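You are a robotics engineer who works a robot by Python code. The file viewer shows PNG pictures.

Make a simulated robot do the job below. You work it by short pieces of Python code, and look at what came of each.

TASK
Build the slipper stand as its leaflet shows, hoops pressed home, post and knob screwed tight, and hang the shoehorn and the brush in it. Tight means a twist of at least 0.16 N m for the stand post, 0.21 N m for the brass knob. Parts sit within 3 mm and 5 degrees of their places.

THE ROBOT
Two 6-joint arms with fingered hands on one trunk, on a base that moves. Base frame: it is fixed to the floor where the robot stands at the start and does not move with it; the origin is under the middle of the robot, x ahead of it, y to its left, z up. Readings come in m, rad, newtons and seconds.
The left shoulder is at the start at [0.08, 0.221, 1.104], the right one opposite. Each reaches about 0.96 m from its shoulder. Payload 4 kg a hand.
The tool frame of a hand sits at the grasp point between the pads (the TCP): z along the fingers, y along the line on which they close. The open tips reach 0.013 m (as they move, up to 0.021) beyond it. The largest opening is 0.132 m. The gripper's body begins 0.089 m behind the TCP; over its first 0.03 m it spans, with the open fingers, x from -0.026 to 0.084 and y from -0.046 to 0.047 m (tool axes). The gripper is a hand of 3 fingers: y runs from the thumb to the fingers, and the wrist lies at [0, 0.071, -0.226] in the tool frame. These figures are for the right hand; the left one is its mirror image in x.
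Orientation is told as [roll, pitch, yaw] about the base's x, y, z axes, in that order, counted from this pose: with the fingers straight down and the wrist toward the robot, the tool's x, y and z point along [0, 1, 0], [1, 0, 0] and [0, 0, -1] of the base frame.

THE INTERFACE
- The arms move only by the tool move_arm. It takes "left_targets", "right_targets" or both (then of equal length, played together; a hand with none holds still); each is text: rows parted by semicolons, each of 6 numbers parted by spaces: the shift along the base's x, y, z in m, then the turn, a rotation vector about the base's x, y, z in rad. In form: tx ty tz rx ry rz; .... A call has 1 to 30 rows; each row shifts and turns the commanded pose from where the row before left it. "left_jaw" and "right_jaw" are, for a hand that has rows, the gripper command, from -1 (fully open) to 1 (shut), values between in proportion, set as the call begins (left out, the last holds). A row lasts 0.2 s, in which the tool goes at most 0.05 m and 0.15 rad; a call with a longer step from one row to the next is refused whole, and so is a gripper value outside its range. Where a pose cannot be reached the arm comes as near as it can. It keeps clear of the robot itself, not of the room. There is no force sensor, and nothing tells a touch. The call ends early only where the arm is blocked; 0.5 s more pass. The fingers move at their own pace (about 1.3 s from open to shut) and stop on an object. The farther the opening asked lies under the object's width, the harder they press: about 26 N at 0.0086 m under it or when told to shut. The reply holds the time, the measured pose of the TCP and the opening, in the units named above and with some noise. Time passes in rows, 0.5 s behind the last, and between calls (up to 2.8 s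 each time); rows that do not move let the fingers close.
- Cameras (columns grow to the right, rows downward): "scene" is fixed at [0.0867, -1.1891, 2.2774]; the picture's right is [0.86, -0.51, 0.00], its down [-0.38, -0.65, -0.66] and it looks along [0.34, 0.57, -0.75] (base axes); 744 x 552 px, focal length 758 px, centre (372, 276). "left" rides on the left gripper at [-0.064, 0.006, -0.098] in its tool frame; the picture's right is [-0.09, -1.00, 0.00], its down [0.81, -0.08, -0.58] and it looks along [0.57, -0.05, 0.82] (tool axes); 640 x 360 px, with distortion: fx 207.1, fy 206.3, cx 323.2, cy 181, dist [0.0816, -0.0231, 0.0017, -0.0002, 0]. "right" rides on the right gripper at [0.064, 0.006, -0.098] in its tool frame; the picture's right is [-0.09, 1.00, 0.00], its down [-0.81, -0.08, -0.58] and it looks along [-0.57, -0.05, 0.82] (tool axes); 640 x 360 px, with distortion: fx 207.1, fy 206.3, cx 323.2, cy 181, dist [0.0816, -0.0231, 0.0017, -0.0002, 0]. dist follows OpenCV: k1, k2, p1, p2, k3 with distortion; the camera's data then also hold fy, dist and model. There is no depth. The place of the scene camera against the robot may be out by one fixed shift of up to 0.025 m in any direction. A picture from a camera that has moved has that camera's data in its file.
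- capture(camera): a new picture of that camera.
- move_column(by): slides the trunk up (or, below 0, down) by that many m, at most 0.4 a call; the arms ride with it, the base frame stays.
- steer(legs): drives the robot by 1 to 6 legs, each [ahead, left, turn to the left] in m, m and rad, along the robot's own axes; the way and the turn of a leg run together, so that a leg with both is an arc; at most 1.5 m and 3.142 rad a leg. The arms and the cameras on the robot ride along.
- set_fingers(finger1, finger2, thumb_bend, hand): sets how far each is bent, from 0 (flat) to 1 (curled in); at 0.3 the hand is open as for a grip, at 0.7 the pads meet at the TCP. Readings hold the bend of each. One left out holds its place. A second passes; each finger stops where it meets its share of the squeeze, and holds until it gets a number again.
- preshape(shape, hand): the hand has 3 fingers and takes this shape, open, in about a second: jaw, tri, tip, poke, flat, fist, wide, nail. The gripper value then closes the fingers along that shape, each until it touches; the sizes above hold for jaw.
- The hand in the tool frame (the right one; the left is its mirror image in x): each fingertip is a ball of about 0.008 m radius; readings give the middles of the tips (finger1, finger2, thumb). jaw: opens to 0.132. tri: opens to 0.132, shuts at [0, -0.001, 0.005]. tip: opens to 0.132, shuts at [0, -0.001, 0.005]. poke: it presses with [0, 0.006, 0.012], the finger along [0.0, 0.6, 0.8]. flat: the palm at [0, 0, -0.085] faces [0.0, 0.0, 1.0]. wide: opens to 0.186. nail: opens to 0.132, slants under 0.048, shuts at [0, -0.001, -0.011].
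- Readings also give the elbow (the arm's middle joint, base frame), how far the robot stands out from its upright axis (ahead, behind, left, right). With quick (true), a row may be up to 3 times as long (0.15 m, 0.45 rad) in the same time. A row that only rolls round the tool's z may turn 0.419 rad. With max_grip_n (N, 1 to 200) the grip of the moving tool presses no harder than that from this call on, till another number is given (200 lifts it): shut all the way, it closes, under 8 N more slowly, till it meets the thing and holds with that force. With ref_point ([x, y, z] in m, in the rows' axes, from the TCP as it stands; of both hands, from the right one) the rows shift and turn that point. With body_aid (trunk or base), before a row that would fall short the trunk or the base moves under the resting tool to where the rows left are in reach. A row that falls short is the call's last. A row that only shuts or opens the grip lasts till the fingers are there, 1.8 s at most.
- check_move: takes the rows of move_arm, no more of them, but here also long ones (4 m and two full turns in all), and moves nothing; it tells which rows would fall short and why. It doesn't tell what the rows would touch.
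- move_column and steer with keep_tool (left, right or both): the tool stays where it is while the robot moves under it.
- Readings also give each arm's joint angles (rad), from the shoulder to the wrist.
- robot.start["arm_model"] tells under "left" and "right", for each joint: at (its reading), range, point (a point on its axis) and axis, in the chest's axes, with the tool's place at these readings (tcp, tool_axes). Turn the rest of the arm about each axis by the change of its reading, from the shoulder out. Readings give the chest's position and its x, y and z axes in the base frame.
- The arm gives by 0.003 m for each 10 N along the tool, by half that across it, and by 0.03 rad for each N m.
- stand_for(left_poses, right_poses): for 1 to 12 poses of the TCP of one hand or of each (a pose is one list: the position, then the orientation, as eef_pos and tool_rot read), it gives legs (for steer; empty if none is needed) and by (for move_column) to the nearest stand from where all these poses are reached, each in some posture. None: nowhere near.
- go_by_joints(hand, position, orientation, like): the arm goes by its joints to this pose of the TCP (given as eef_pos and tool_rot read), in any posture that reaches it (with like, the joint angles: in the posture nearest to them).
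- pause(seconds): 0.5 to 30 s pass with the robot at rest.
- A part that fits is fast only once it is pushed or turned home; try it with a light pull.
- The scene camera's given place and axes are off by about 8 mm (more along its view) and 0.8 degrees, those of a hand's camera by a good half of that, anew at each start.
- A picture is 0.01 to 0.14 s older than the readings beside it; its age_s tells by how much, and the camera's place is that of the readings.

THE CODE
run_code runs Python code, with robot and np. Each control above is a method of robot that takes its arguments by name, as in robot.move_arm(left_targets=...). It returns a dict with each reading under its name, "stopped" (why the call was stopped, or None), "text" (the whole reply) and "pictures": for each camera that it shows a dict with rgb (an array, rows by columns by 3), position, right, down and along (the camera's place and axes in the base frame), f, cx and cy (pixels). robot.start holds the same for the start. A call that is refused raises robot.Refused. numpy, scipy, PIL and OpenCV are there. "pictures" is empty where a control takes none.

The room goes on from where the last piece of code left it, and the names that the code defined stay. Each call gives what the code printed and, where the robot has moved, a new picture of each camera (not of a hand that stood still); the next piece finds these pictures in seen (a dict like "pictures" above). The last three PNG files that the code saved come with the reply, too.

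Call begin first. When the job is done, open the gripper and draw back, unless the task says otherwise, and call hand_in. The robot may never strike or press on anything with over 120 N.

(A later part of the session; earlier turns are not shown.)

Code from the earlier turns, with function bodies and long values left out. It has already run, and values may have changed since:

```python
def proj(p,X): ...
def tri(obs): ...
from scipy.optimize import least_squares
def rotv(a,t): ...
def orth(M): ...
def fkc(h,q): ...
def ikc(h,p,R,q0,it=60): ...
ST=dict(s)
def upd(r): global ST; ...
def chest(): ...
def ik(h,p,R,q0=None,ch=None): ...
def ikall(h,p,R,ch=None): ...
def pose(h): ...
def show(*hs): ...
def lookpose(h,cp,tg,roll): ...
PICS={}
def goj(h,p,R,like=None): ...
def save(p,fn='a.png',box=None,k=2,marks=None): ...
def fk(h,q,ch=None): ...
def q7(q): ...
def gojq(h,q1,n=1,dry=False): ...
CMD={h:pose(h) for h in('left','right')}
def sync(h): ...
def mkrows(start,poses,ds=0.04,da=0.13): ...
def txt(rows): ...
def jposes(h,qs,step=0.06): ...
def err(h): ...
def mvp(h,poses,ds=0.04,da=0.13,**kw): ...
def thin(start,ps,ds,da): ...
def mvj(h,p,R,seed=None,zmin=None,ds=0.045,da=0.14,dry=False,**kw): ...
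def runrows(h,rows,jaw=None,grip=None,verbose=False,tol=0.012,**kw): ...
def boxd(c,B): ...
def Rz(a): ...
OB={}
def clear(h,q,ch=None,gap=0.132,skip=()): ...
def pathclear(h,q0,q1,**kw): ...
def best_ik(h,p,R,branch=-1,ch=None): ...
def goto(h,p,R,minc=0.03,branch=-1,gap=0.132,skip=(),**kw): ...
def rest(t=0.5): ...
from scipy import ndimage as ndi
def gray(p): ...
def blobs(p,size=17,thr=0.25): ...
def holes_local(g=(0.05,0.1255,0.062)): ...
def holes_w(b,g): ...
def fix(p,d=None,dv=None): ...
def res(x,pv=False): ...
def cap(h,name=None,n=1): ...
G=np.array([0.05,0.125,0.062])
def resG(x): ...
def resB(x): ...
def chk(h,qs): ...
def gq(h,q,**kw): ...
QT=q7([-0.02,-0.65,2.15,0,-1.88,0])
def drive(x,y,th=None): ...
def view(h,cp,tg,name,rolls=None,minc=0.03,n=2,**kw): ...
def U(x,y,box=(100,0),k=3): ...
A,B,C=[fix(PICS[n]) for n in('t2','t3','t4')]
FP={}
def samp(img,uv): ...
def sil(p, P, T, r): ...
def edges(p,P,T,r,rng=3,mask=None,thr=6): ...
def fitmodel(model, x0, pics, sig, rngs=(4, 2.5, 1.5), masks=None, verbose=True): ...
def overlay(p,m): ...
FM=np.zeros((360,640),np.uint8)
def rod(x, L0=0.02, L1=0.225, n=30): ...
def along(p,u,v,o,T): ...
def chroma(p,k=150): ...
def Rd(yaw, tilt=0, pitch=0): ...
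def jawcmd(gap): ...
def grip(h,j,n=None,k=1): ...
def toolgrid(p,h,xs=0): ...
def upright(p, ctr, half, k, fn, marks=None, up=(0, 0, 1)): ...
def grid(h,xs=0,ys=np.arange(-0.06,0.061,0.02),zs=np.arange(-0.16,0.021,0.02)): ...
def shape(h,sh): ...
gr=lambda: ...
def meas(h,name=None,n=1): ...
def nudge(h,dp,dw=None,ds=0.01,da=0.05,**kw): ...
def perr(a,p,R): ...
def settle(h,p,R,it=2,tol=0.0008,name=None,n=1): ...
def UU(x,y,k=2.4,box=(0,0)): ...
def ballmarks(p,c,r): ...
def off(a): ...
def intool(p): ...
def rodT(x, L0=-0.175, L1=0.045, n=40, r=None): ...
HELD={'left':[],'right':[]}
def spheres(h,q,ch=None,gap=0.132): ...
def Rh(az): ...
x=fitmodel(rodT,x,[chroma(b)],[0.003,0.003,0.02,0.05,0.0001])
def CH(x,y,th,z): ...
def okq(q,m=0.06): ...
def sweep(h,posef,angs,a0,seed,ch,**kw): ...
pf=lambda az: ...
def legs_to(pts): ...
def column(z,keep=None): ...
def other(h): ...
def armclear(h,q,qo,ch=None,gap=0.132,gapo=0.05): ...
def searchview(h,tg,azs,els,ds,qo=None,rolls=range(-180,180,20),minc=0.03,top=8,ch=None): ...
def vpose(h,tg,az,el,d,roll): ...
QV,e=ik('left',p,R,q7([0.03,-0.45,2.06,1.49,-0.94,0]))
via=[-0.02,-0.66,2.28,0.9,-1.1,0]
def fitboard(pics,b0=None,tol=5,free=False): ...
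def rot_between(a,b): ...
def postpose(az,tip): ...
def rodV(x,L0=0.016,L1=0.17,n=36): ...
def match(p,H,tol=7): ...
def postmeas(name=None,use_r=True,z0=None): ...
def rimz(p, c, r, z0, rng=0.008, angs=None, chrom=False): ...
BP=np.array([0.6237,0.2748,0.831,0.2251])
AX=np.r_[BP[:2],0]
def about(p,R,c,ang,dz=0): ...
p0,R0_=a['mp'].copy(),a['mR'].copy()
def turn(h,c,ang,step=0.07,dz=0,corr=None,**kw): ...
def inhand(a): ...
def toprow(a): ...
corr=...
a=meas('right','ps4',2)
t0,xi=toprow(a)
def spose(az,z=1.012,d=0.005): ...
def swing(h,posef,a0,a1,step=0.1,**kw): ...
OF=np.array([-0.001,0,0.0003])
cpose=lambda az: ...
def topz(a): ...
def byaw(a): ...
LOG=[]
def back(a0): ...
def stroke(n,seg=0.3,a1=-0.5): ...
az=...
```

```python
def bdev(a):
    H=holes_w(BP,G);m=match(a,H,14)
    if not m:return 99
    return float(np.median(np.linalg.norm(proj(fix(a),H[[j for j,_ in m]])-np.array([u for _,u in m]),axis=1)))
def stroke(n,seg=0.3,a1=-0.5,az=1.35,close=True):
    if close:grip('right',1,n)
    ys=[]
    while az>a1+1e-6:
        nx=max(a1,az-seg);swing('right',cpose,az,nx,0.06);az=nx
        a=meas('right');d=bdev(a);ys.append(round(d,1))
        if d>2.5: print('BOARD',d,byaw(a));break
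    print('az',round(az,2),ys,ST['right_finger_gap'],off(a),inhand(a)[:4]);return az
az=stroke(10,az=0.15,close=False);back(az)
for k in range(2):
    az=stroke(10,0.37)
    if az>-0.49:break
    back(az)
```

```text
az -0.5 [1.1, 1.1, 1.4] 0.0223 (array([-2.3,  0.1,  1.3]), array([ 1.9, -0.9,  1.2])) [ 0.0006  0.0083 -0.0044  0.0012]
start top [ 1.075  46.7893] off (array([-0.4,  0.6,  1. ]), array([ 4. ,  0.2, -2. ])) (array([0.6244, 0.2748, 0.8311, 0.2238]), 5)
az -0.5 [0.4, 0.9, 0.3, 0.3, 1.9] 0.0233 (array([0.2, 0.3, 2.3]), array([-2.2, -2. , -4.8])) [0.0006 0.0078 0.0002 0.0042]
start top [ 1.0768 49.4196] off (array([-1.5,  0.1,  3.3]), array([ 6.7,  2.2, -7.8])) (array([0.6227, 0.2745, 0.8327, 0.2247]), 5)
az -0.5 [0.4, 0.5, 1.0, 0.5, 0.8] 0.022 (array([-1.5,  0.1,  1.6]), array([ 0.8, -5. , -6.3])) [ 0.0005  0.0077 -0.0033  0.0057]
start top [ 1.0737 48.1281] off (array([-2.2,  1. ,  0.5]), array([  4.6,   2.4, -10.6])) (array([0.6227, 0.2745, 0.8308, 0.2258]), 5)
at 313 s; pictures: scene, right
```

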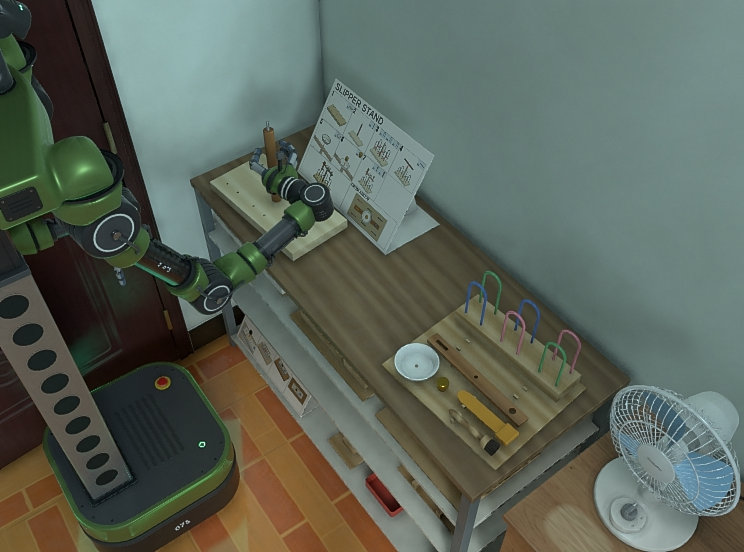

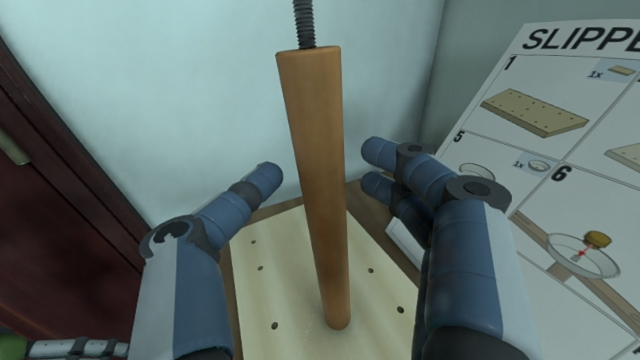

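```python
for k in range(4):
    az=stroke(10,0.37);print(ST['right_fingertips'])
    if az>-0.49:break
    back(az)
def leftgap():
    gq('left',via);gq('left',QV)
    al=meas('left','lg',3);b,(Al,)=fitboard([al])
    g=rimz(Al,b[:3],0.0132,0.835,0.006)-b[2];print('gap',g)
    upright(Al,b[:3]+[0,0,0.015],(0.03,0.025),14,'a.png',[b[:3]+0.0132*np.array([np.cos(t),np.sin(t),0]) for t in np.radians(np.arange(90,271,30))])
    return g
if az<-0.49: leftgap()
```

```text
az -0.5 [0.2, 0.3, 0.6, 0.5, 0.4] 0.0233 (array([0.1, 0.6, 1.7]), array([ 0.6, -7.2, -4.6])) [ 0.0012  0.0061 -0.004   0.0087]
[[0.0119, 0.0195, 0.0052], [-0.0119, 0.0197, 0.0055], [-0.0008, -0.021, 0.0044]]
start top [ 1.0738 51.0504] off (array([-1. ,  0.4,  1.4]), array([  3.4,   0.2, -11.4])) (array([0.6235, 0.2746, 0.8311, 0.2257]), 5)
az -0.5 [1.0, 0.6, 0.5, 0.3, 0.7] 0.023 (array([0. , 1.8, 1.3]), array([-2.2, -1.1, -9.6])) [0.0016 0.007  0.0011 0.0024]
[[0.0121, 0.0211, 0.0051], [-0.0123, 0.0199, 0.0052], [0.0002, -0.0192, 0.0034]]
start top [ 1.0727 51.0658] off (array([-1.2,  1.4,  0.6]), array([ 4. ,  2.2, -9.6])) (array([0.6227, 0.2744, 0.8307, 0.2246]), 5)
az -0.5 [0.4, 0.9, 0.8, 0.5, 1.5] 0.0228 (array([-1.1, -0.5,  2. ]), array([ -1.7,  -1.8, -14.3])) [ 0.001   0.0072 -0.0005  0.0097]
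[[0.0119, 0.0197, 0.0063], [-0.0117, 0.0194, 0.0053], [-0.0006, -0.0201, 0.0041]]
start top [ 1.074  51.0717] off (array([-1.6,  1.4,  1.7]), array([  5. ,   2.8, -16.9])) (array([0.6227, 0.2749, 0.8316, 0.223 ]), 5)
az -0.5 [0.2, 0.8, 1.1, 0.5, 1.1] 0.0249 (array([0.2, 1.2, 0.8]), array([ -1. ,   2.8, -12.4])) [0.0014 0.0063 0.0036 0.0011]
[[0.0118, 0.0203, 0.0054], [-0.0124, 0.0208, 0.0046], [0.0, -0.02, 0.0041]]
start top [ 1.0735 54.1162] off (array([-1.1,  2. ,  2. ]), array([  4.3,  -1.8, -17.3])) (array([0.6234, 0.275 , 0.8316, 0.2238]), 5)
board [0.6233 0.275  0.831  0.2235] n [6] med 0.028
gap 0.0028692428524320635
at 394 s; pictures: scene, left, a.png
```

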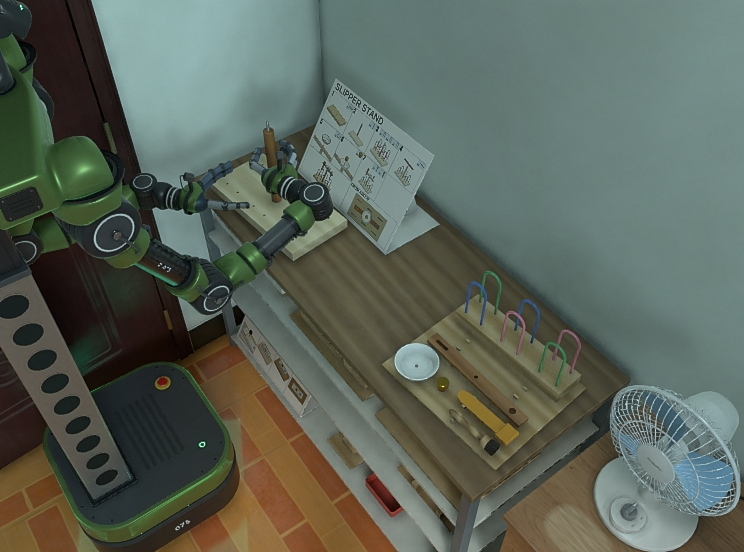

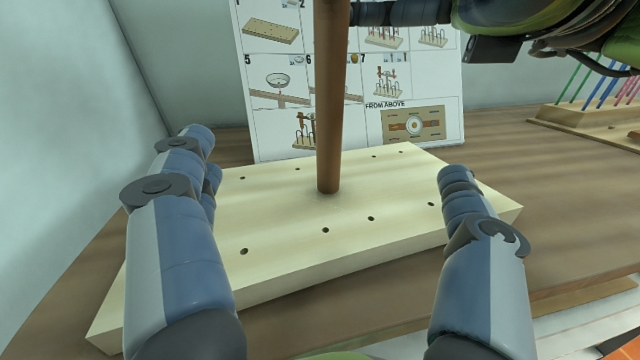

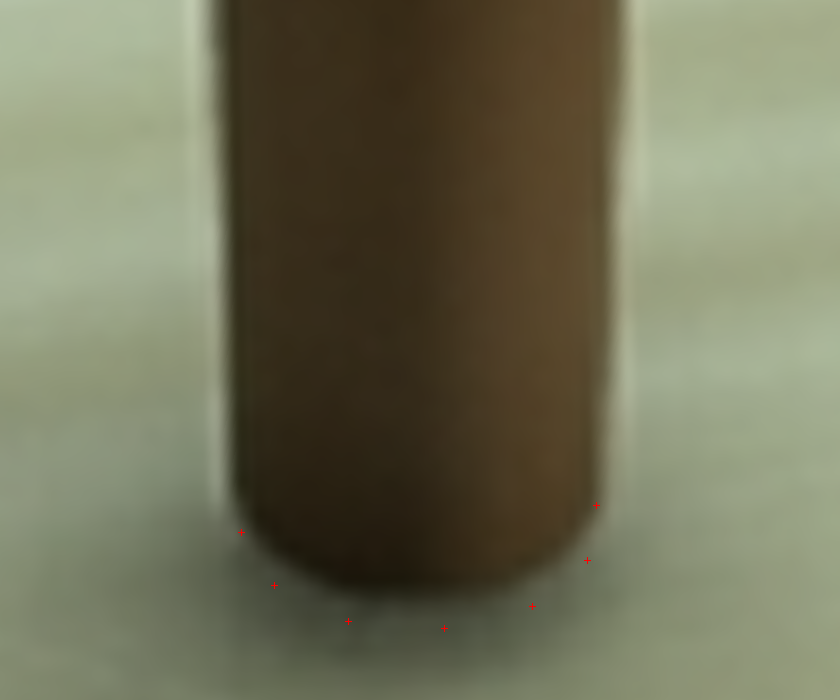

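```python
gq('left',via);gq('left',QT)
def rebase(h):
    # take the measured offset as the new bookkeeping of the command
    a=meas(h);CMD[h]=(a['mp'].copy(),a['mR'].copy());return a
rebase('right');OF=np.zeros(3);mvp('right',[cpose(1.35)],0.004)
for k in range(4):
    az=stroke(10,0.37 if k<2 else 0.265)
    if az>-0.49:break
    back(az)
```

```text
az -0.5 [0.6, 1.1, 1.2, 1.2, 1.1] 0.0244 (array([ 0.5, -0.5,  0.3]), array([2.8, 1.7, 1.5])) [ 0.0002  0.0076 -0.0035  0.0005]
start top [ 1.0726 50.4877] off (array([ 0.8,  0. , -0.5]), array([ 0.7,  6.3, -2.1])) (array([0.6236, 0.274 , 0.8313, 0.2249]), 5)
az -0.5 [0.7, 0.6, 0.8, 0.7, 0.5] 0.0233 (array([0.7, 1.3, 0.1]), array([ 0. , -1.4, -2.3])) [ 0.0011  0.007  -0.0014  0.0021]
start top [ 1.0742 49.149 ] off (array([1. , 0.4, 0.4]), array([ 1.6,  3.1, -4.8])) (array([0.6237, 0.2741, 0.8325, 0.2251]), 5)
az -0.5 [1.3, 1.1, 0.5, 0.2, 0.8, 0.5, 0.4] 0.0246 (array([ 2.2, -0.5, -0.5]), array([ 6.5,  1.9, -4.7])) [ 0.0009  0.0055 -0.0033 -0.0023]
start top [ 1.0723 51.3418] off (array([ 1.2,  1.9, -0.3]), array([-3.6, -1.8, -9.3])) (array([0.6236, 0.2753, 0.8313, 0.225 ]), 5)
az -0.5 [1.2, 0.3, 0.5, 1.6, 0.3, 0.4, 0.6] 0.0227 (array([ 1.1, -1.2, -0.2]), array([ 3.5, -2.7, -1. ])) [ 0.0002  0.0053 -0.0039  0.0015]
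start top [ 1.0723 49.2991] off (array([-0.2,  1.5, -1.3]), array([  1.1,   2.1, -11.6])) (array([0.6222, 0.276 , 0.8316, 0.2258]), 5)
at 482 s; pictures: scene, right, left
```

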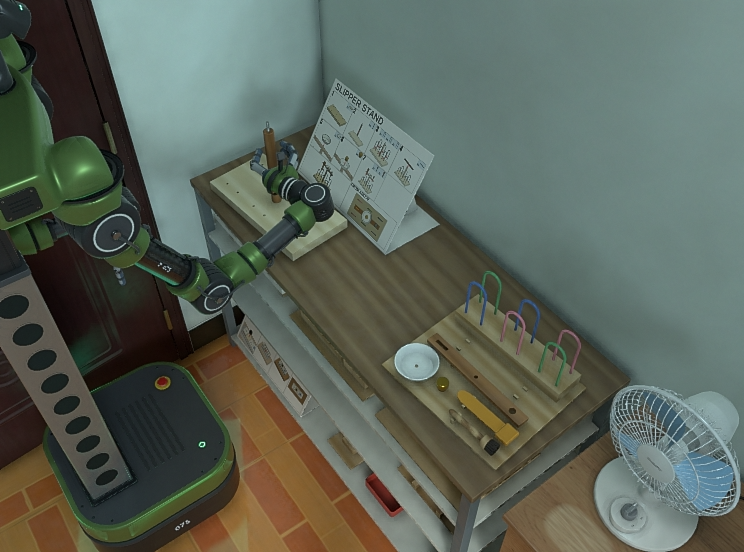

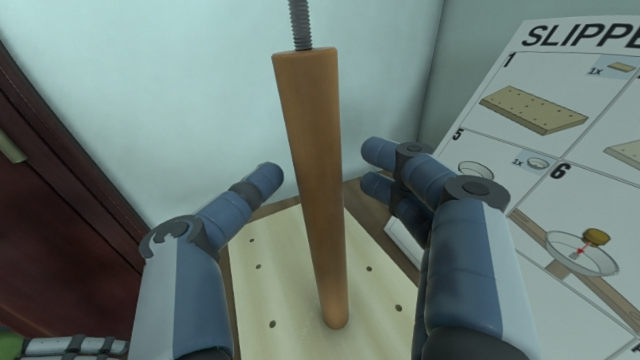

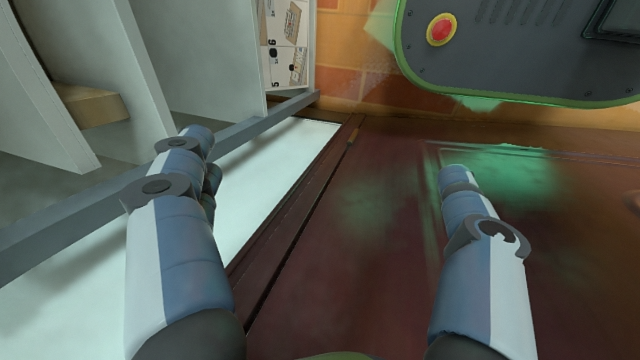

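```python
print(np.array([l[0] for l in LOG]));leftgap()
L=[PICS['st%d'%i]['rgb'][20:200,265:365] for i in range(len(LOG)-6,len(LOG))]
im=np.hstack(L).astype(float);save(np.clip((im-20)*1.8,0,255),'b.png',k=2.6)
```

```text
[1.0749 1.075  1.0768 1.0737 1.0738 1.0727 1.074  1.0735 1.0726 1.0742 1.0723 1.0723]
board [0.6242 0.2749 0.8302 0.2242] n [6] med 0.024
gap 0.0011784705030932763
at 486 s; pictures: scene, left, a.png, b.png
```

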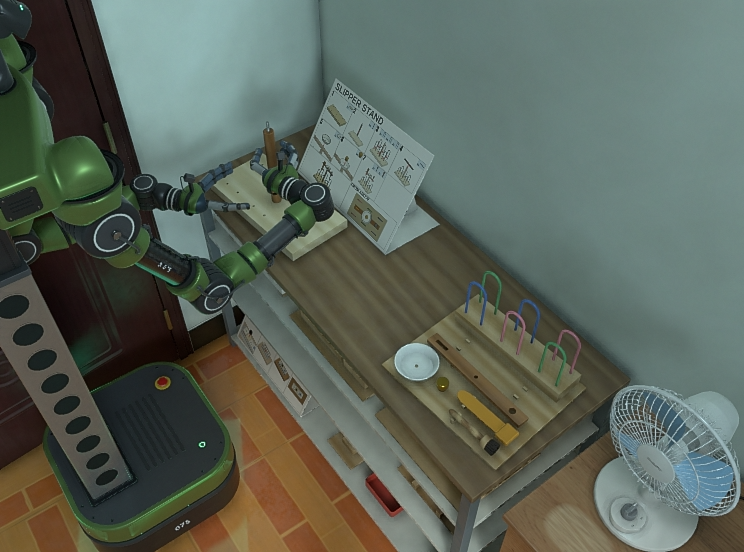

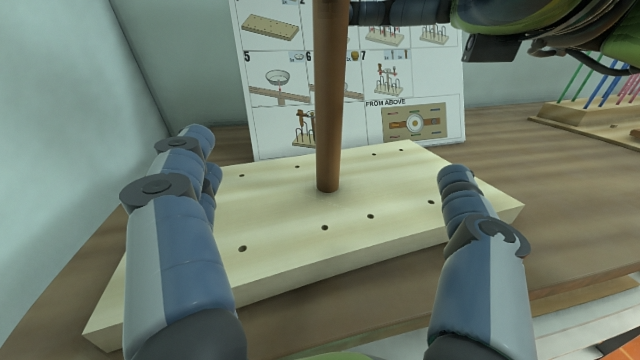

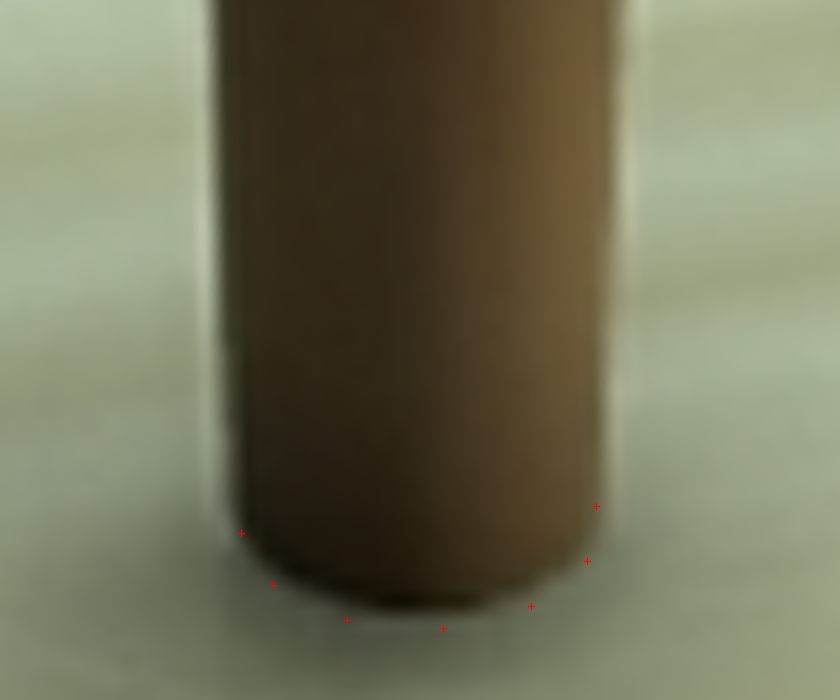

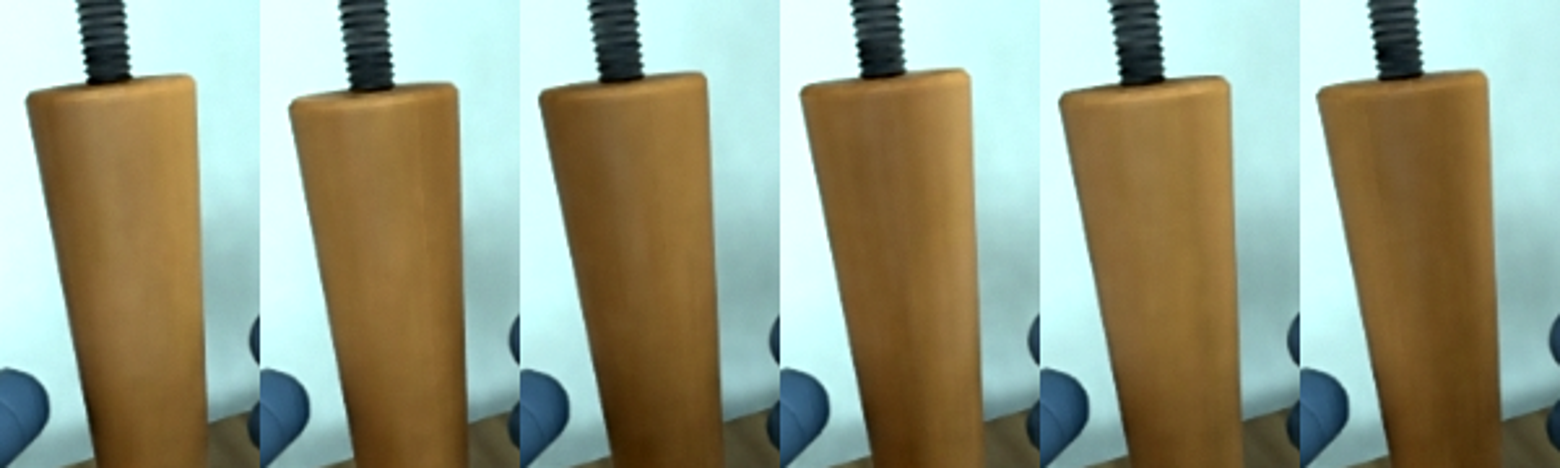

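```python
for az in(1.0,0.8,0.6,0.5,0.4):
    q=best_ik('right',*spose(az));print(az,armclear('right',q,ST['left_joint angles'],gap=0.046,gapo=0.132))
def unwrap(p,c,zs,r=0.0132,th=np.radians(np.arange(-65,66,1.0))):
    v=p['position'][:2]-c[:2];a0=np.arctan2(v[1],v[0]);T,Z=np.meshgrid(a0+th,zs)
    X=np.stack([c[0]+r*np.cos(T),c[1]+r*np.sin(T),Z],-1)
    return samp(np.asarray(p['rgb'],float),proj(p,X.reshape(-1,3)).reshape(*T.shape,2))
L=[unwrap(fix(PICS['st%d'%i]),BP,np.arange(1.065,1.0,-0.0005)) for i in range(len(LOG))]
L=np.log(np.array(L));L=L-L.mean(0);L=L-L.mean((1,2),keepdims=True)
save(np.clip(128+600*np.vstack([np.hstack(L[:6]),np.hstack(L[6:12])]),0,255),'b.png',k=1.8)
```

```text
1.0 (0.057, 'h7', 'h2')
0.8 (0.046, 'h7', 'h2')
0.6 (0.039, 'h7', 'h2')
0.5 (0.038, 'h9', 'h4')
0.4 (0.032, 'h9', 'h4')
at 486 s; pictures: b.png
```

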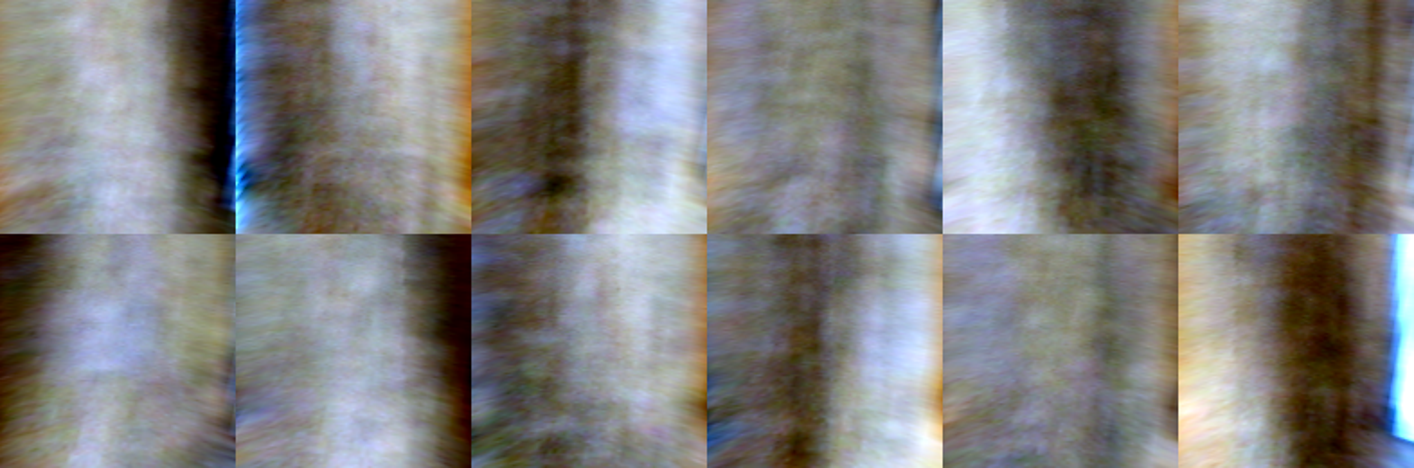

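```python
def lholes(al):
    m=match(al,holes_w(BP,G),14);return {j:u for j,u in m}
def hshift(h0,h1):
    ks=[k for k in h0 if k in h1];return np.round(np.median([np.linalg.norm(h1[k]-h0[k]) for k in ks]),2) if ks else 99
def grain(p,zs):
    u=np.log(unwrap(p,BP,zs)+3).mean(0);u=u.mean(1);return (u-u.mean())[12:-12]
def centre(p,z0,z1):
    m=lambda x:[(np.c_[np.full(20,x[0]),np.full(20,x[1]),np.linspace(z0,z1,20)],np.tile([0,0,1.],(20,1)),x[2])]
    return fitmodel(m,[*BP[:2],0.0134],[chroma(p)],[0.002,0.002,0.0005],verbose=False)
def startpic():
    rebase('right');mvp('right',[cpose(1.35)],0.004);a=meas('right',None,3);b=fix(a);c=centre(b,1.03,1.065)
    u=np.log(unwrap(b,c,np.arange(1.065,1.02,-0.0005))+3).mean((0,2));u=u-ndi.gaussian_filter1d(u,25)
    al=cap('left',None,3);return a,u,al
GR=[];a,u,al=startpic();GR.append((a,u,al));H0=lholes(al)
def short(n,a1=0.5,seg=0.17):
    grip('right',1,n);az=1.35;ys=[];stop=False
    while az>a1+1e-6:
        nx=max(a1,az-seg);swing('right',cpose,az,nx,0.06);az=nx
        d=hshift(H0,lholes(cap('left')));ys.append(float(d))
        if d>1.0: stop=True;break
    a=meas('right');print('az',round(az,2),ys,ST['right_finger_gap'],off(a),inhand(a)[:2])
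    grip('right',jawcmd(0.046));swing('right',cpose,az,1.35,0.12)
    a,u,al=startpic();GR.append((a,u,al))
    gl=[np.log(unwrap(fix(GR[0][2]) | {'rgb':x[2]['rgb']},BP,np.arange(0.94,0.85,-0.001))+3).mean((0,2))[10:-10] for x in GR[-2:]]
    b,(Al,)=fitboard([al]);d=gl[1]-gl[0]
    print('  grain change right %.4f left %.4f gap %.4f'%(np.std((u-GR[-2][1])[15:-15]),d.std(),rimz(Al,b[:3],0.0132,0.833,0.005)-b[2]))
    return stop,d.std()
for k in range(4):
    st,d=short(12)
    if st or d<0.008:break
```

```text
az 0.5 [0.07, 0.15, 0.09, 0.18, 0.11] 0.0237 (array([ 0. ,  0.6, -0.1]), array([-4.1,  7. ,  7.9])) [-0.      0.0074]
board [0.6242 0.2748 0.8302 0.2245] n [6] med 0.022
  grain change right 0.0611 left 0.0739 gap 0.0011
az 0.5 [0.24, 0.1, 0.11, 0.2, 0.04] 0.0246 (array([-0.1,  0.1,  0.2]), array([-2.8,  2.8,  1.1])) [-0.0004  0.0075]
board [0.6242 0.2749 0.8302 0.2247] n [6] med 0.027
  grain change right 0.0461 left 0.1147 gap 0.0010
az 0.5 [0.1, 0.07, 0.19, 0.18, 0.15] 0.0244 (array([-1.6, -0.1,  0.8]), array([1.8, 5.4, 6.8])) [-0.0001  0.0092]
board [0.6242 0.2748 0.8302 0.2247] n [6] med 0.027
  grain change right 0.0513 left 0.0571 gap 0.0008
az 0.5 [0.1, 0.13, 0.19, 0.19, 0.05] 0.0233 (array([-0.5,  1. , -0.8]), array([-5.4,  4.9,  3.4])) [0.    0.007]
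board [0.6242 0.2749 0.8302 0.2245] n [6] med 0.022
  grain change right 0.0668 left 0.0619 gap 0.0006
at 537 s; pictures: scene
```

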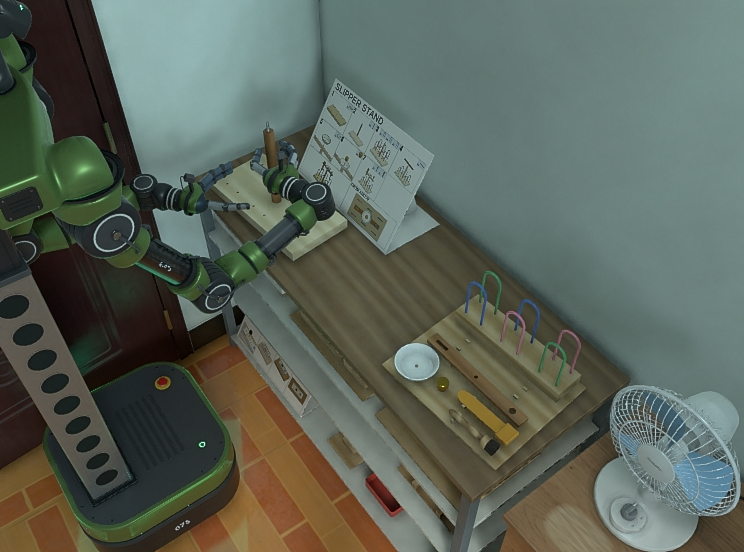

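```python
for k in range(6):
    st,d=short(12)
    if st or d<0.015:break
```

```text
az 0.5 [0.08, 0.11, 0.21, 0.1, 0.32] 0.0247 (array([2.3, 1.2, 0.3]), array([-6.1, -0.3,  4.4])) [0.0004 0.0036]
board [0.6242 0.2748 0.8302 0.2244] n [6] med 0.022
  grain change right 0.0209 left 0.0153 gap 0.0006
az 0.5 [0.14, 0.25, 0.19, 0.17, 0.36] 0.0233 (array([ 1.5,  0.4, -0.5]), array([-5.2,  1.5,  4.6])) [-0.0006  0.0042]
board [0.6242 0.2749 0.8302 0.2243] n [6] med 0.022
  grain change right 0.0038 left 0.0039 gap 0.0005
at 562 s; pictures: scene
```

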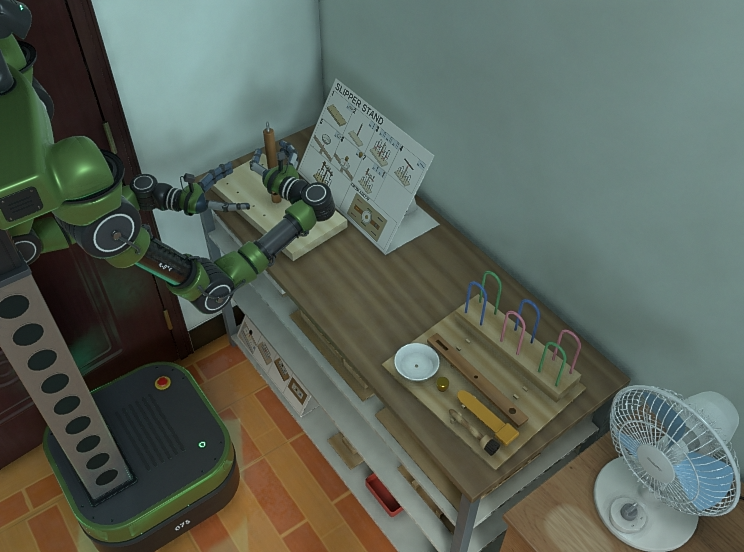

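```python
st,d=short(19,0.85,0.1)
if not st: st,d=short(26,0.85,0.1)
import itertools
def shift(u0,u1):
    best=[]
    for s_ in np.arange(-40,41):
        a_=np.arange(15,116);b_=a_+s_;m=(b_>=15)&(b_<116)
        best.append(np.std(u0[a_[m]]-u1[b_[m]]))
    return np.arange(-40,41)[np.argmin(best)]
print([shift(GR[i][1],GR[i+1][1]) for i in range(len(GR)-1)])
```

```text
az 0.85 [0.27, 0.21, 0.18, 0.49, 0.5] 0.0258 (array([-2.9, -2.7,  0.5]), array([-4.7,  6.3,  8.6])) [0.0007 0.0106]
board [0.6241 0.2752 0.8309 0.2231] n [6] med 0.021
  grain change right 0.0091 left 0.0109 gap 0.0006
az 0.85 [0.34, 0.22, 0.24, 0.46, 0.24] 0.0246 (array([-2.2, -0.3,  0.3]), array([-3.6,  3.2, 10.8])) [0.0023 0.0075]
board [0.6234 0.2738 0.8304 0.2237] n [6] med 0.03
  grain change right 0.0209 left 0.0299 gap 0.0005
[np.int64(40), np.int64(-37), np.int64(-20), np.int64(35), np.int64(-6), np.int64(0), np.int64(-1), np.int64(-9)]
at 584 s; pictures: scene
```

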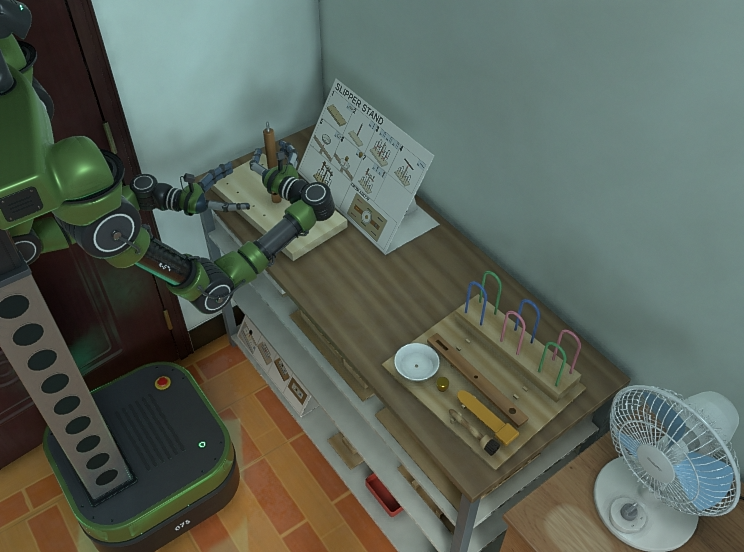

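```python
a=meas('right');print('free',off(a))
grip('right',1,12);a=meas('right');print('grip',off(a),ST['right_finger_gap'])
for i in range(5):
    nudge('right',[0,0,-0.002],ds=0.001);a=meas('right');print(i,off(a),ST['right_fingertips'])
grip('right',jawcmd(0.046));a=meas('right');print('free',off(a))
```

```text
free (array([-0.4,  0.2,  0.2]), array([ 0.2, -2. ,  0.9]))
grip (array([-0.6,  0.5,  0.2]), array([ 0.2, -1.4,  1.1])) 0.0246
0 (array([-0.8, -0.1,  1.8]), array([ 1.9, -4.6,  1.9])) [[0.0121, 0.0198, 0.0051], [-0.012, 0.0199, 0.0051], [0.0003, -0.0203, 0.0036]]
1 (array([-1.3,  0.5,  3.3]), array([ 5.6, -7.8,  2.3])) [[0.0121, 0.0198, 0.0051], [-0.012, 0.0199, 0.0051], [0.0003, -0.0203, 0.0036]]
2 (array([-0.6,  0.6,  4.4]), array([ 5.2, -6.1,  3.8])) [[0.0121, 0.0198, 0.0051], [-0.012, 0.0199, 0.0051], [0.0003, -0.0203, 0.0036]]
3 (array([-1.1, -0.3,  4.6]), array([ 5.2, -7.4,  3.5])) [[0.0121, 0.0198, 0.0051], [-0.0116, 0.0185, 0.0042], [0.0003, -0.0203, 0.0036]]
4 (array([-1.1, -0.5,  4.8]), array([ 5.9, -6.7,  1.1])) [[0.0121, 0.0198, 0.0051], [-0.0116, 0.0185, 0.0042], [0.0003, -0.0203, 0.0036]]
free (array([-2.5, -0. ,  1. ]), array([-0.4, -2. ,  1.7]))
at 594 s; pictures: scene, right
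```

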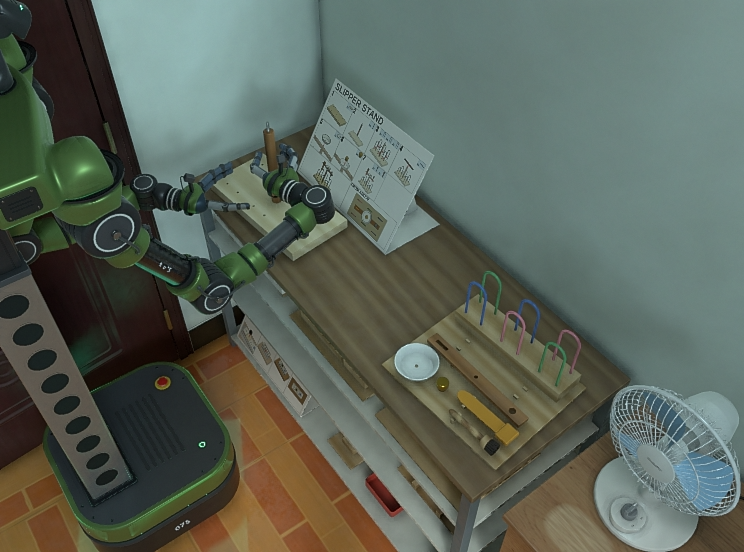

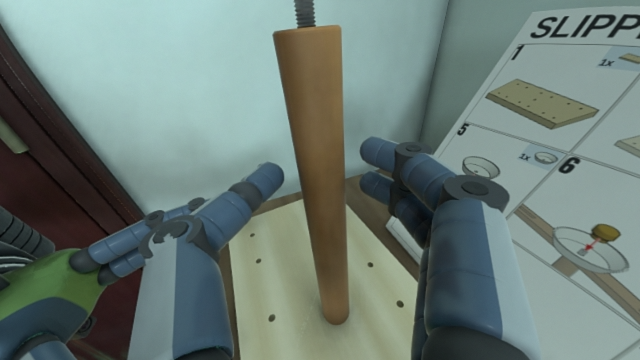

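```python
gq('left',via);gq('left',QT)
grip('right',jawcmd(0.075));p,R=CMD['right'];mvp('right',[(p-0.09*R[:,2],R),(p-0.12*R[:,2]+[0,0,0.08],R)],0.03)
OB['post']=(np.r_[BP[:2],0.965],np.eye(3),np.array([0.012,0.012,0.135]))
def hoop(c,Rm,Lleg,r,w=0.025,n=14,top=0.0):
    # c: centre of the arc; Rm columns: normal, across, up
    e,u=Rm[:,1],Rm[:,2];t=np.linspace(-Lleg,top,n)[:,None];th=np.linspace(0.15,np.pi-0.15,13)[:,None]
    return [(c+w*e+t*u,np.tile(u,(n,1)),r),(c-w*e+t*u,np.tile(u,(n,1)),r),(c+w*(np.cos(th)*e+np.sin(th)*u),-np.sin(th)*e+np.cos(th)*u,r)]
def hoopW(x,L=0.078): return hoop(x[:3],Rz(x[3])@rotv([0,1,0],x[4])@rotv([1,0,0],x[5]),L,x[6])
HP={}
feet={'b1':('b1L','b1R'),'p1':('p1L','p1R'),'g1':('g1L','g1R'),'g2':('g2L','g2R'),'b2':('b2L','b2R'),'p2':('p2L','p2R')}
pics=[A,B,C,fix(PICS['tr1'])]
for k,(l,r_) in feet.items():
    c=(FP[l]+FP[r_])/2;c[2]=0.928
    HP[k]=fitmodel(hoopW,[*c,0.21,0,0,0.003],pics,[0.003,0.003,0.005,0.05,0.03,0.02,0.001],rngs=(2,1.5,1.2),masks=[FM]*4);print(k,HP[k])
save(A,box=(200,0,560,150),k=4,marks=np.vstack([overlay(A,hoopW(x)) for x in HP.values()]))
```

```text
n 196 med 0.19900032977989454
b1 [ 0.8576 -0.3474  0.93    0.2144 -0.042   0.0105  0.0029]
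n 225 med 0.2548362324746501
p1 [ 0.8845 -0.461   0.9288  0.241  -0.0171  0.001   0.0019]
n 248 med 0.2125998156346042
g1 [ 0.9066 -0.5708  0.9317  0.2107 -0.0084 -0.0054  0.002 ]
n 222 med 0.3388071748892156
g2 [ 0.9098 -0.3352  0.9274  0.2372 -0.0134 -0.0031  0.0028]
n 193 med 0.2520914164645499
b2 [ 0.9349 -0.4488  0.929   0.2803 -0.0065 -0.0122  0.0029]
n 189 med 0.28575082702616067
p2 [ 0.9578 -0.5624  0.9274  0.1835  0.0137  0.0052  0.0031]
at 601 s; pictures: scene, right, left, a.png
```

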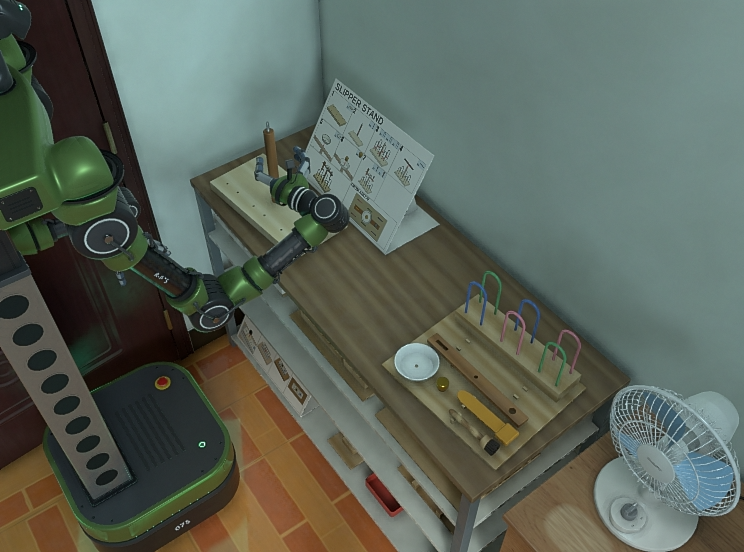

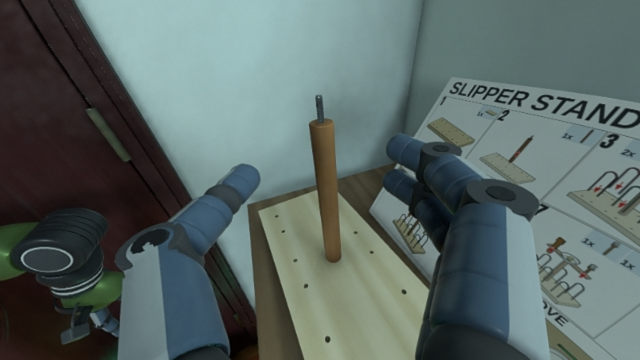

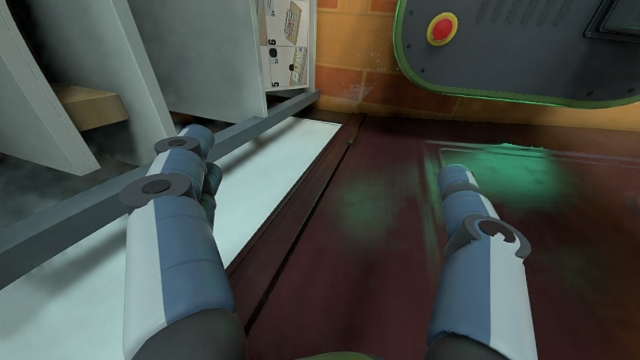

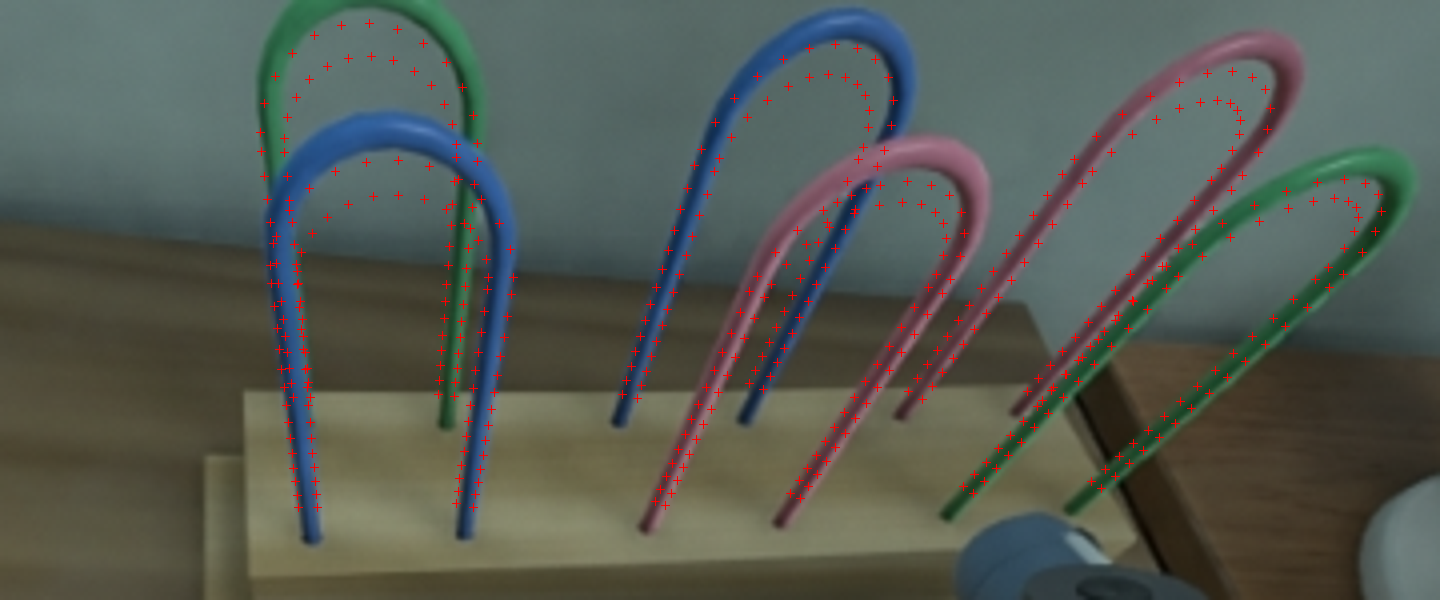

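```python
def cmask(p,col):
    a=np.asarray(p['rgb'],float)+6;l=np.log(a);rg=l[...,0]-l[...,1];bg=l[...,2]-l[...,1]
    if col=='b': s_=np.minimum((bg-0.25)/0.15,(-rg-0.3)/0.15)
    elif col=='g': s_=np.minimum((-rg-0.35)/0.2,(-bg-0.1)/0.1)
    else: s_=np.minimum((rg-0.12)/0.12,(bg+0.08)/0.1)
    return np.clip(s_,0,1)
def coarse(model,x0,pics,col,sig,sms=(4,2,1)):
    x0=np.array(x0,float);x=x0.copy();sig=np.array(sig,float);ms=[cmask(p,col) for p in pics]
    for sm in sms:
        S=[ndi.gaussian_filter(m,sm) for m in ms];S=[s_/max(s_.max(),1e-3) for s_ in S]
        def rs(x):
            P=np.vstack([P for P,T,r in model(x)])
            return np.concatenate([1.05-ndi.map_coordinates(s_,proj(p,P)[:,::-1].T,order=1,mode='nearest') for p,s_ in zip(pics,S)]+[0.3*(x-x0)/sig])
        x=least_squares(rs,x,x_scale=sig,diff_step=None).x
    return x
sg=[0.003,0.003,0.005,0.03,0.03,0.02,0.0003]
for k,(l,r_) in feet.items():
    c=(FP[l]+FP[r_])/2;c[2]=0.939
    x_=coarse(hoopW,[*c,0.21,0,0,0.003],pics,k[0],sg,(2,1))
    HP[k]=fitmodel(hoopW,x_,pics,sg,rngs=(1.5,1.2),masks=[FM]*4);print(k,HP[k])
save(A,box=(200,0,560,150),k=4,marks=np.vstack([overlay(A,hoopW(x)) for x in HP.values()]))
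save(np.vstack([np.stack([cmask(A,c) for c in'pgb'],-1)*255,np.stack([cmask(fix(PICS['lg']),c) for c in'pgb'],-1)*255]),'b.png',k=1.2)
```

```text
n 242 med 0.28845852346085704
b1 [ 0.8588 -0.3471  0.9387  0.2374 -0.0298  0.0095  0.0029]
n 225 med 0.23513212218015092
p1 [ 0.8843 -0.4598  0.9375  0.2201  0.0029 -0.0014  0.003 ]
n 246 med 0.1861395898242982
g1 [ 0.9071 -0.5712  0.9384  0.2178 -0.0026 -0.0005  0.0022]
n 255 med 0.22539630912009337
g2 [ 0.91   -0.3351  0.9371  0.2296  0.0073 -0.0046  0.003 ]
n 236 med 0.21577407065136042
b2 [ 0.9339 -0.4488  0.9377  0.2677 -0.0307 -0.0179  0.0029]
n 215 med 0.3601441652622894
p2 [ 0.958  -0.5618  0.9372  0.1912 -0.005  -0.0175  0.0027]
at 601 s; pictures: a.png, b.png
```

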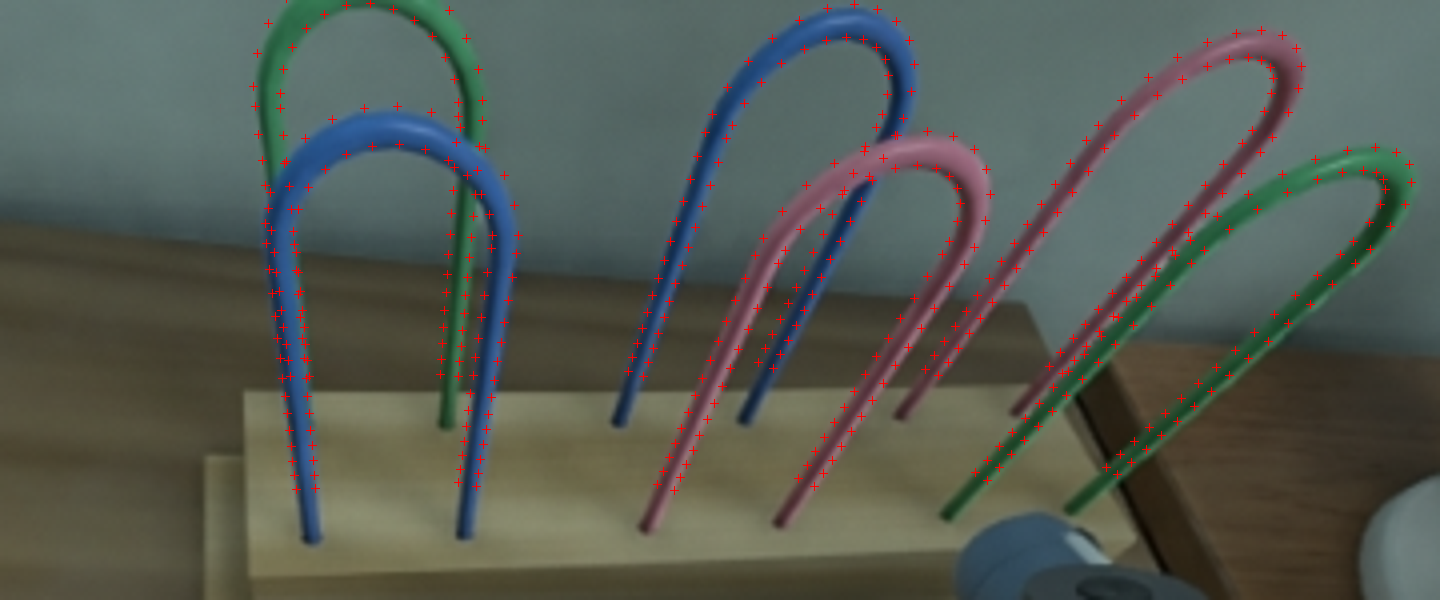

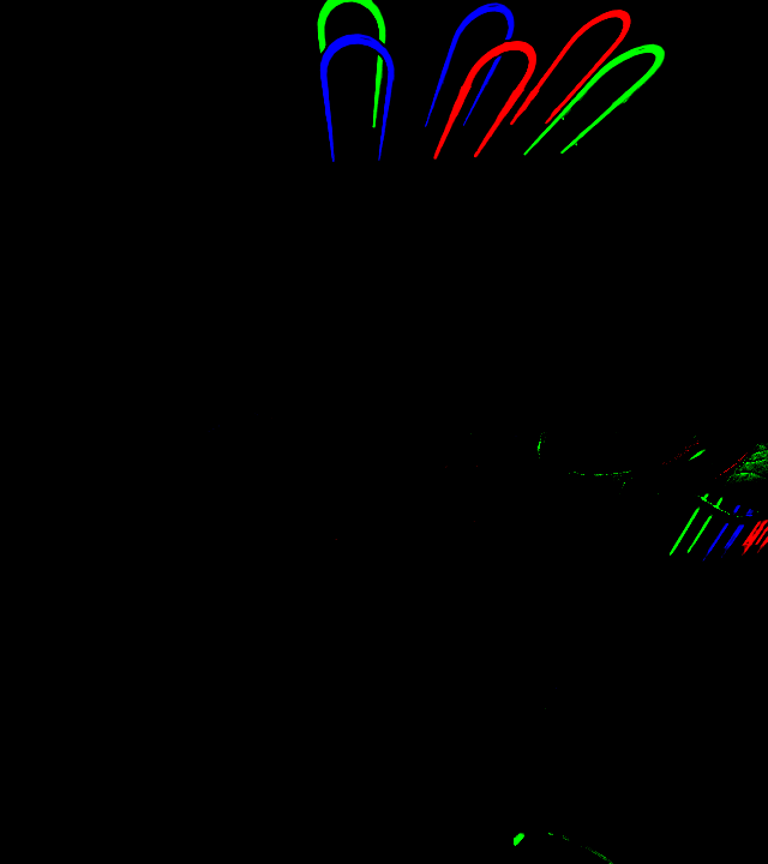

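```python
BP=np.array([0.6236,0.2746,0.831,0.2238])
def site(row,k): return Rz(BP[3])@np.array([row*0.062,k*0.125,0])+np.r_[BP[:2],0]
def marg(q): return min(2.007-abs(q[5]),2.86-abs(q[4]),3.0-abs(q[6]),q[3]-0.2,2.33-q[3],abs(q[5])-0.1,q[1]+0.4)
def solve(p,R,ch,br):
    best=None
    for sd in([[-0.3,0.2,0,1.3,-0.8,0.9,2.2],[-0.3,0.2,0,1.3,0.3,0.6,1.0]] if br>0 else [[0,0.1,0,1.5,1.7,-1.0,0.0],[0,0.1,0,1.5,0.5,-0.6,1.2]]):
        q,e=ik('right',p,R,sd,ch)
        if e<1e-3 and q[5]*br>0:return q
def evalstand(P,ch,br):
    ms=[]
    for p,R in P:
        q=solve(p,R,ch,br)
        if q is None:return None
        ms.append(marg(q))
    return round(min(ms),2)
Rb=Rh(BP[3]);Rt_=Rh(0.215)
PB=[(site(r_,k)+[0,0,z]-0.005*Rb[:,2],Rb) for r_ in(1,-1) for k in(1,0,-1) for z in(0.905,0.96)]+[(site(1,0)+[0,0,1.14],Rb)]
PT=[(np.r_[x[:2],z]-0.005*Rt_[:,2],Rt_) for x in HP.values() for z in(0.922,0.97)]
for bx,by in((-0.08,0.15),(-0.03,0.12),(0.03,0.12),(0.08,0.15),(0.03,0.2),(-0.05,0.2)):
    print('B',bx,by,[(cz,evalstand(PB,CH(bx,by,0.12,cz),-1),evalstand(PB,CH(bx,by,0.12,cz),1)) for cz in(1.2,1.3,1.4,1.5)])
for bx,by in((0.17,-0.2),(0.1,-0.2),(0.17,-0.1),(0.17,-0.35),(0.17,-0.5),(0.15,0.0)):
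    print('T',bx,by,[(cz,evalstand(PT,CH(bx,by,0.12,cz),-1),evalstand(PT,CH(bx,by,0.12,cz),1)) for cz in(1.2,1.3,1.4,1.5)])
```

```text
B -0.08 0.15 [(1.2, np.float64(0.19), None), (1.3, np.float64(0.0), None), (1.4, None, None), (1.5, None, None)]
B -0.03 0.12 [(1.2, np.float64(0.13), None), (1.3, np.float64(-0.06), None), (1.4, None, None), (1.5, None, None)]
B 0.03 0.12 [(1.2, np.float64(0.03), None), (1.3, np.float64(-0.05), None), (1.4, None, None), (1.5, None, None)]
B 0.08 0.15 [(1.2, np.float64(-0.1), None), (1.3, np.float64(-0.08), None), (1.4, None, None), (1.5, None, None)]
B 0.03 0.2 [(1.2, np.float64(-0.02), None), (1.3, np.float64(-0.03), None), (1.4, None, None), (1.5, None, None)]
B -0.05 0.2 [(1.2, np.float64(0.17), None), (1.3, np.float64(0.04), None), (1.4, np.float64(0.06), None), (1.5, None, None)]
T 0.17 -0.2 [(1.2, np.float64(0.3), None), (1.3, np.float64(0.39), None), (1.4, None, None), (1.5, None, None)]
T 0.1 -0.2 [(1.2, np.float64(0.52), None), (1.3, np.float64(0.26), None), (1.4, None, None), (1.5, None, None)]
T 0.17 -0.1 [(1.2, np.float64(0.36), None), (1.3, np.float64(0.36), None), (1.4, None, None), (1.5, None, None)]
T 0.17 -0.35 [(1.2, np.float64(0.32), None), (1.3, np.float64(0.41), None), (1.4, np.float64(0.42), None), (1.5, None, None)]
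T 0.17 -0.5 [(1.2, np.float64(0.37), None), (1.3, np.float64(0.24), None), (1.4, np.float64(0.25), None), (1.5, None, None)]
T 0.15 0.0 [(1.2, None, None), (1.3, None, None), (1.4, None, None), (1.5, None, None)]
at 601 s; pictures: none, as the robot has not moved
```

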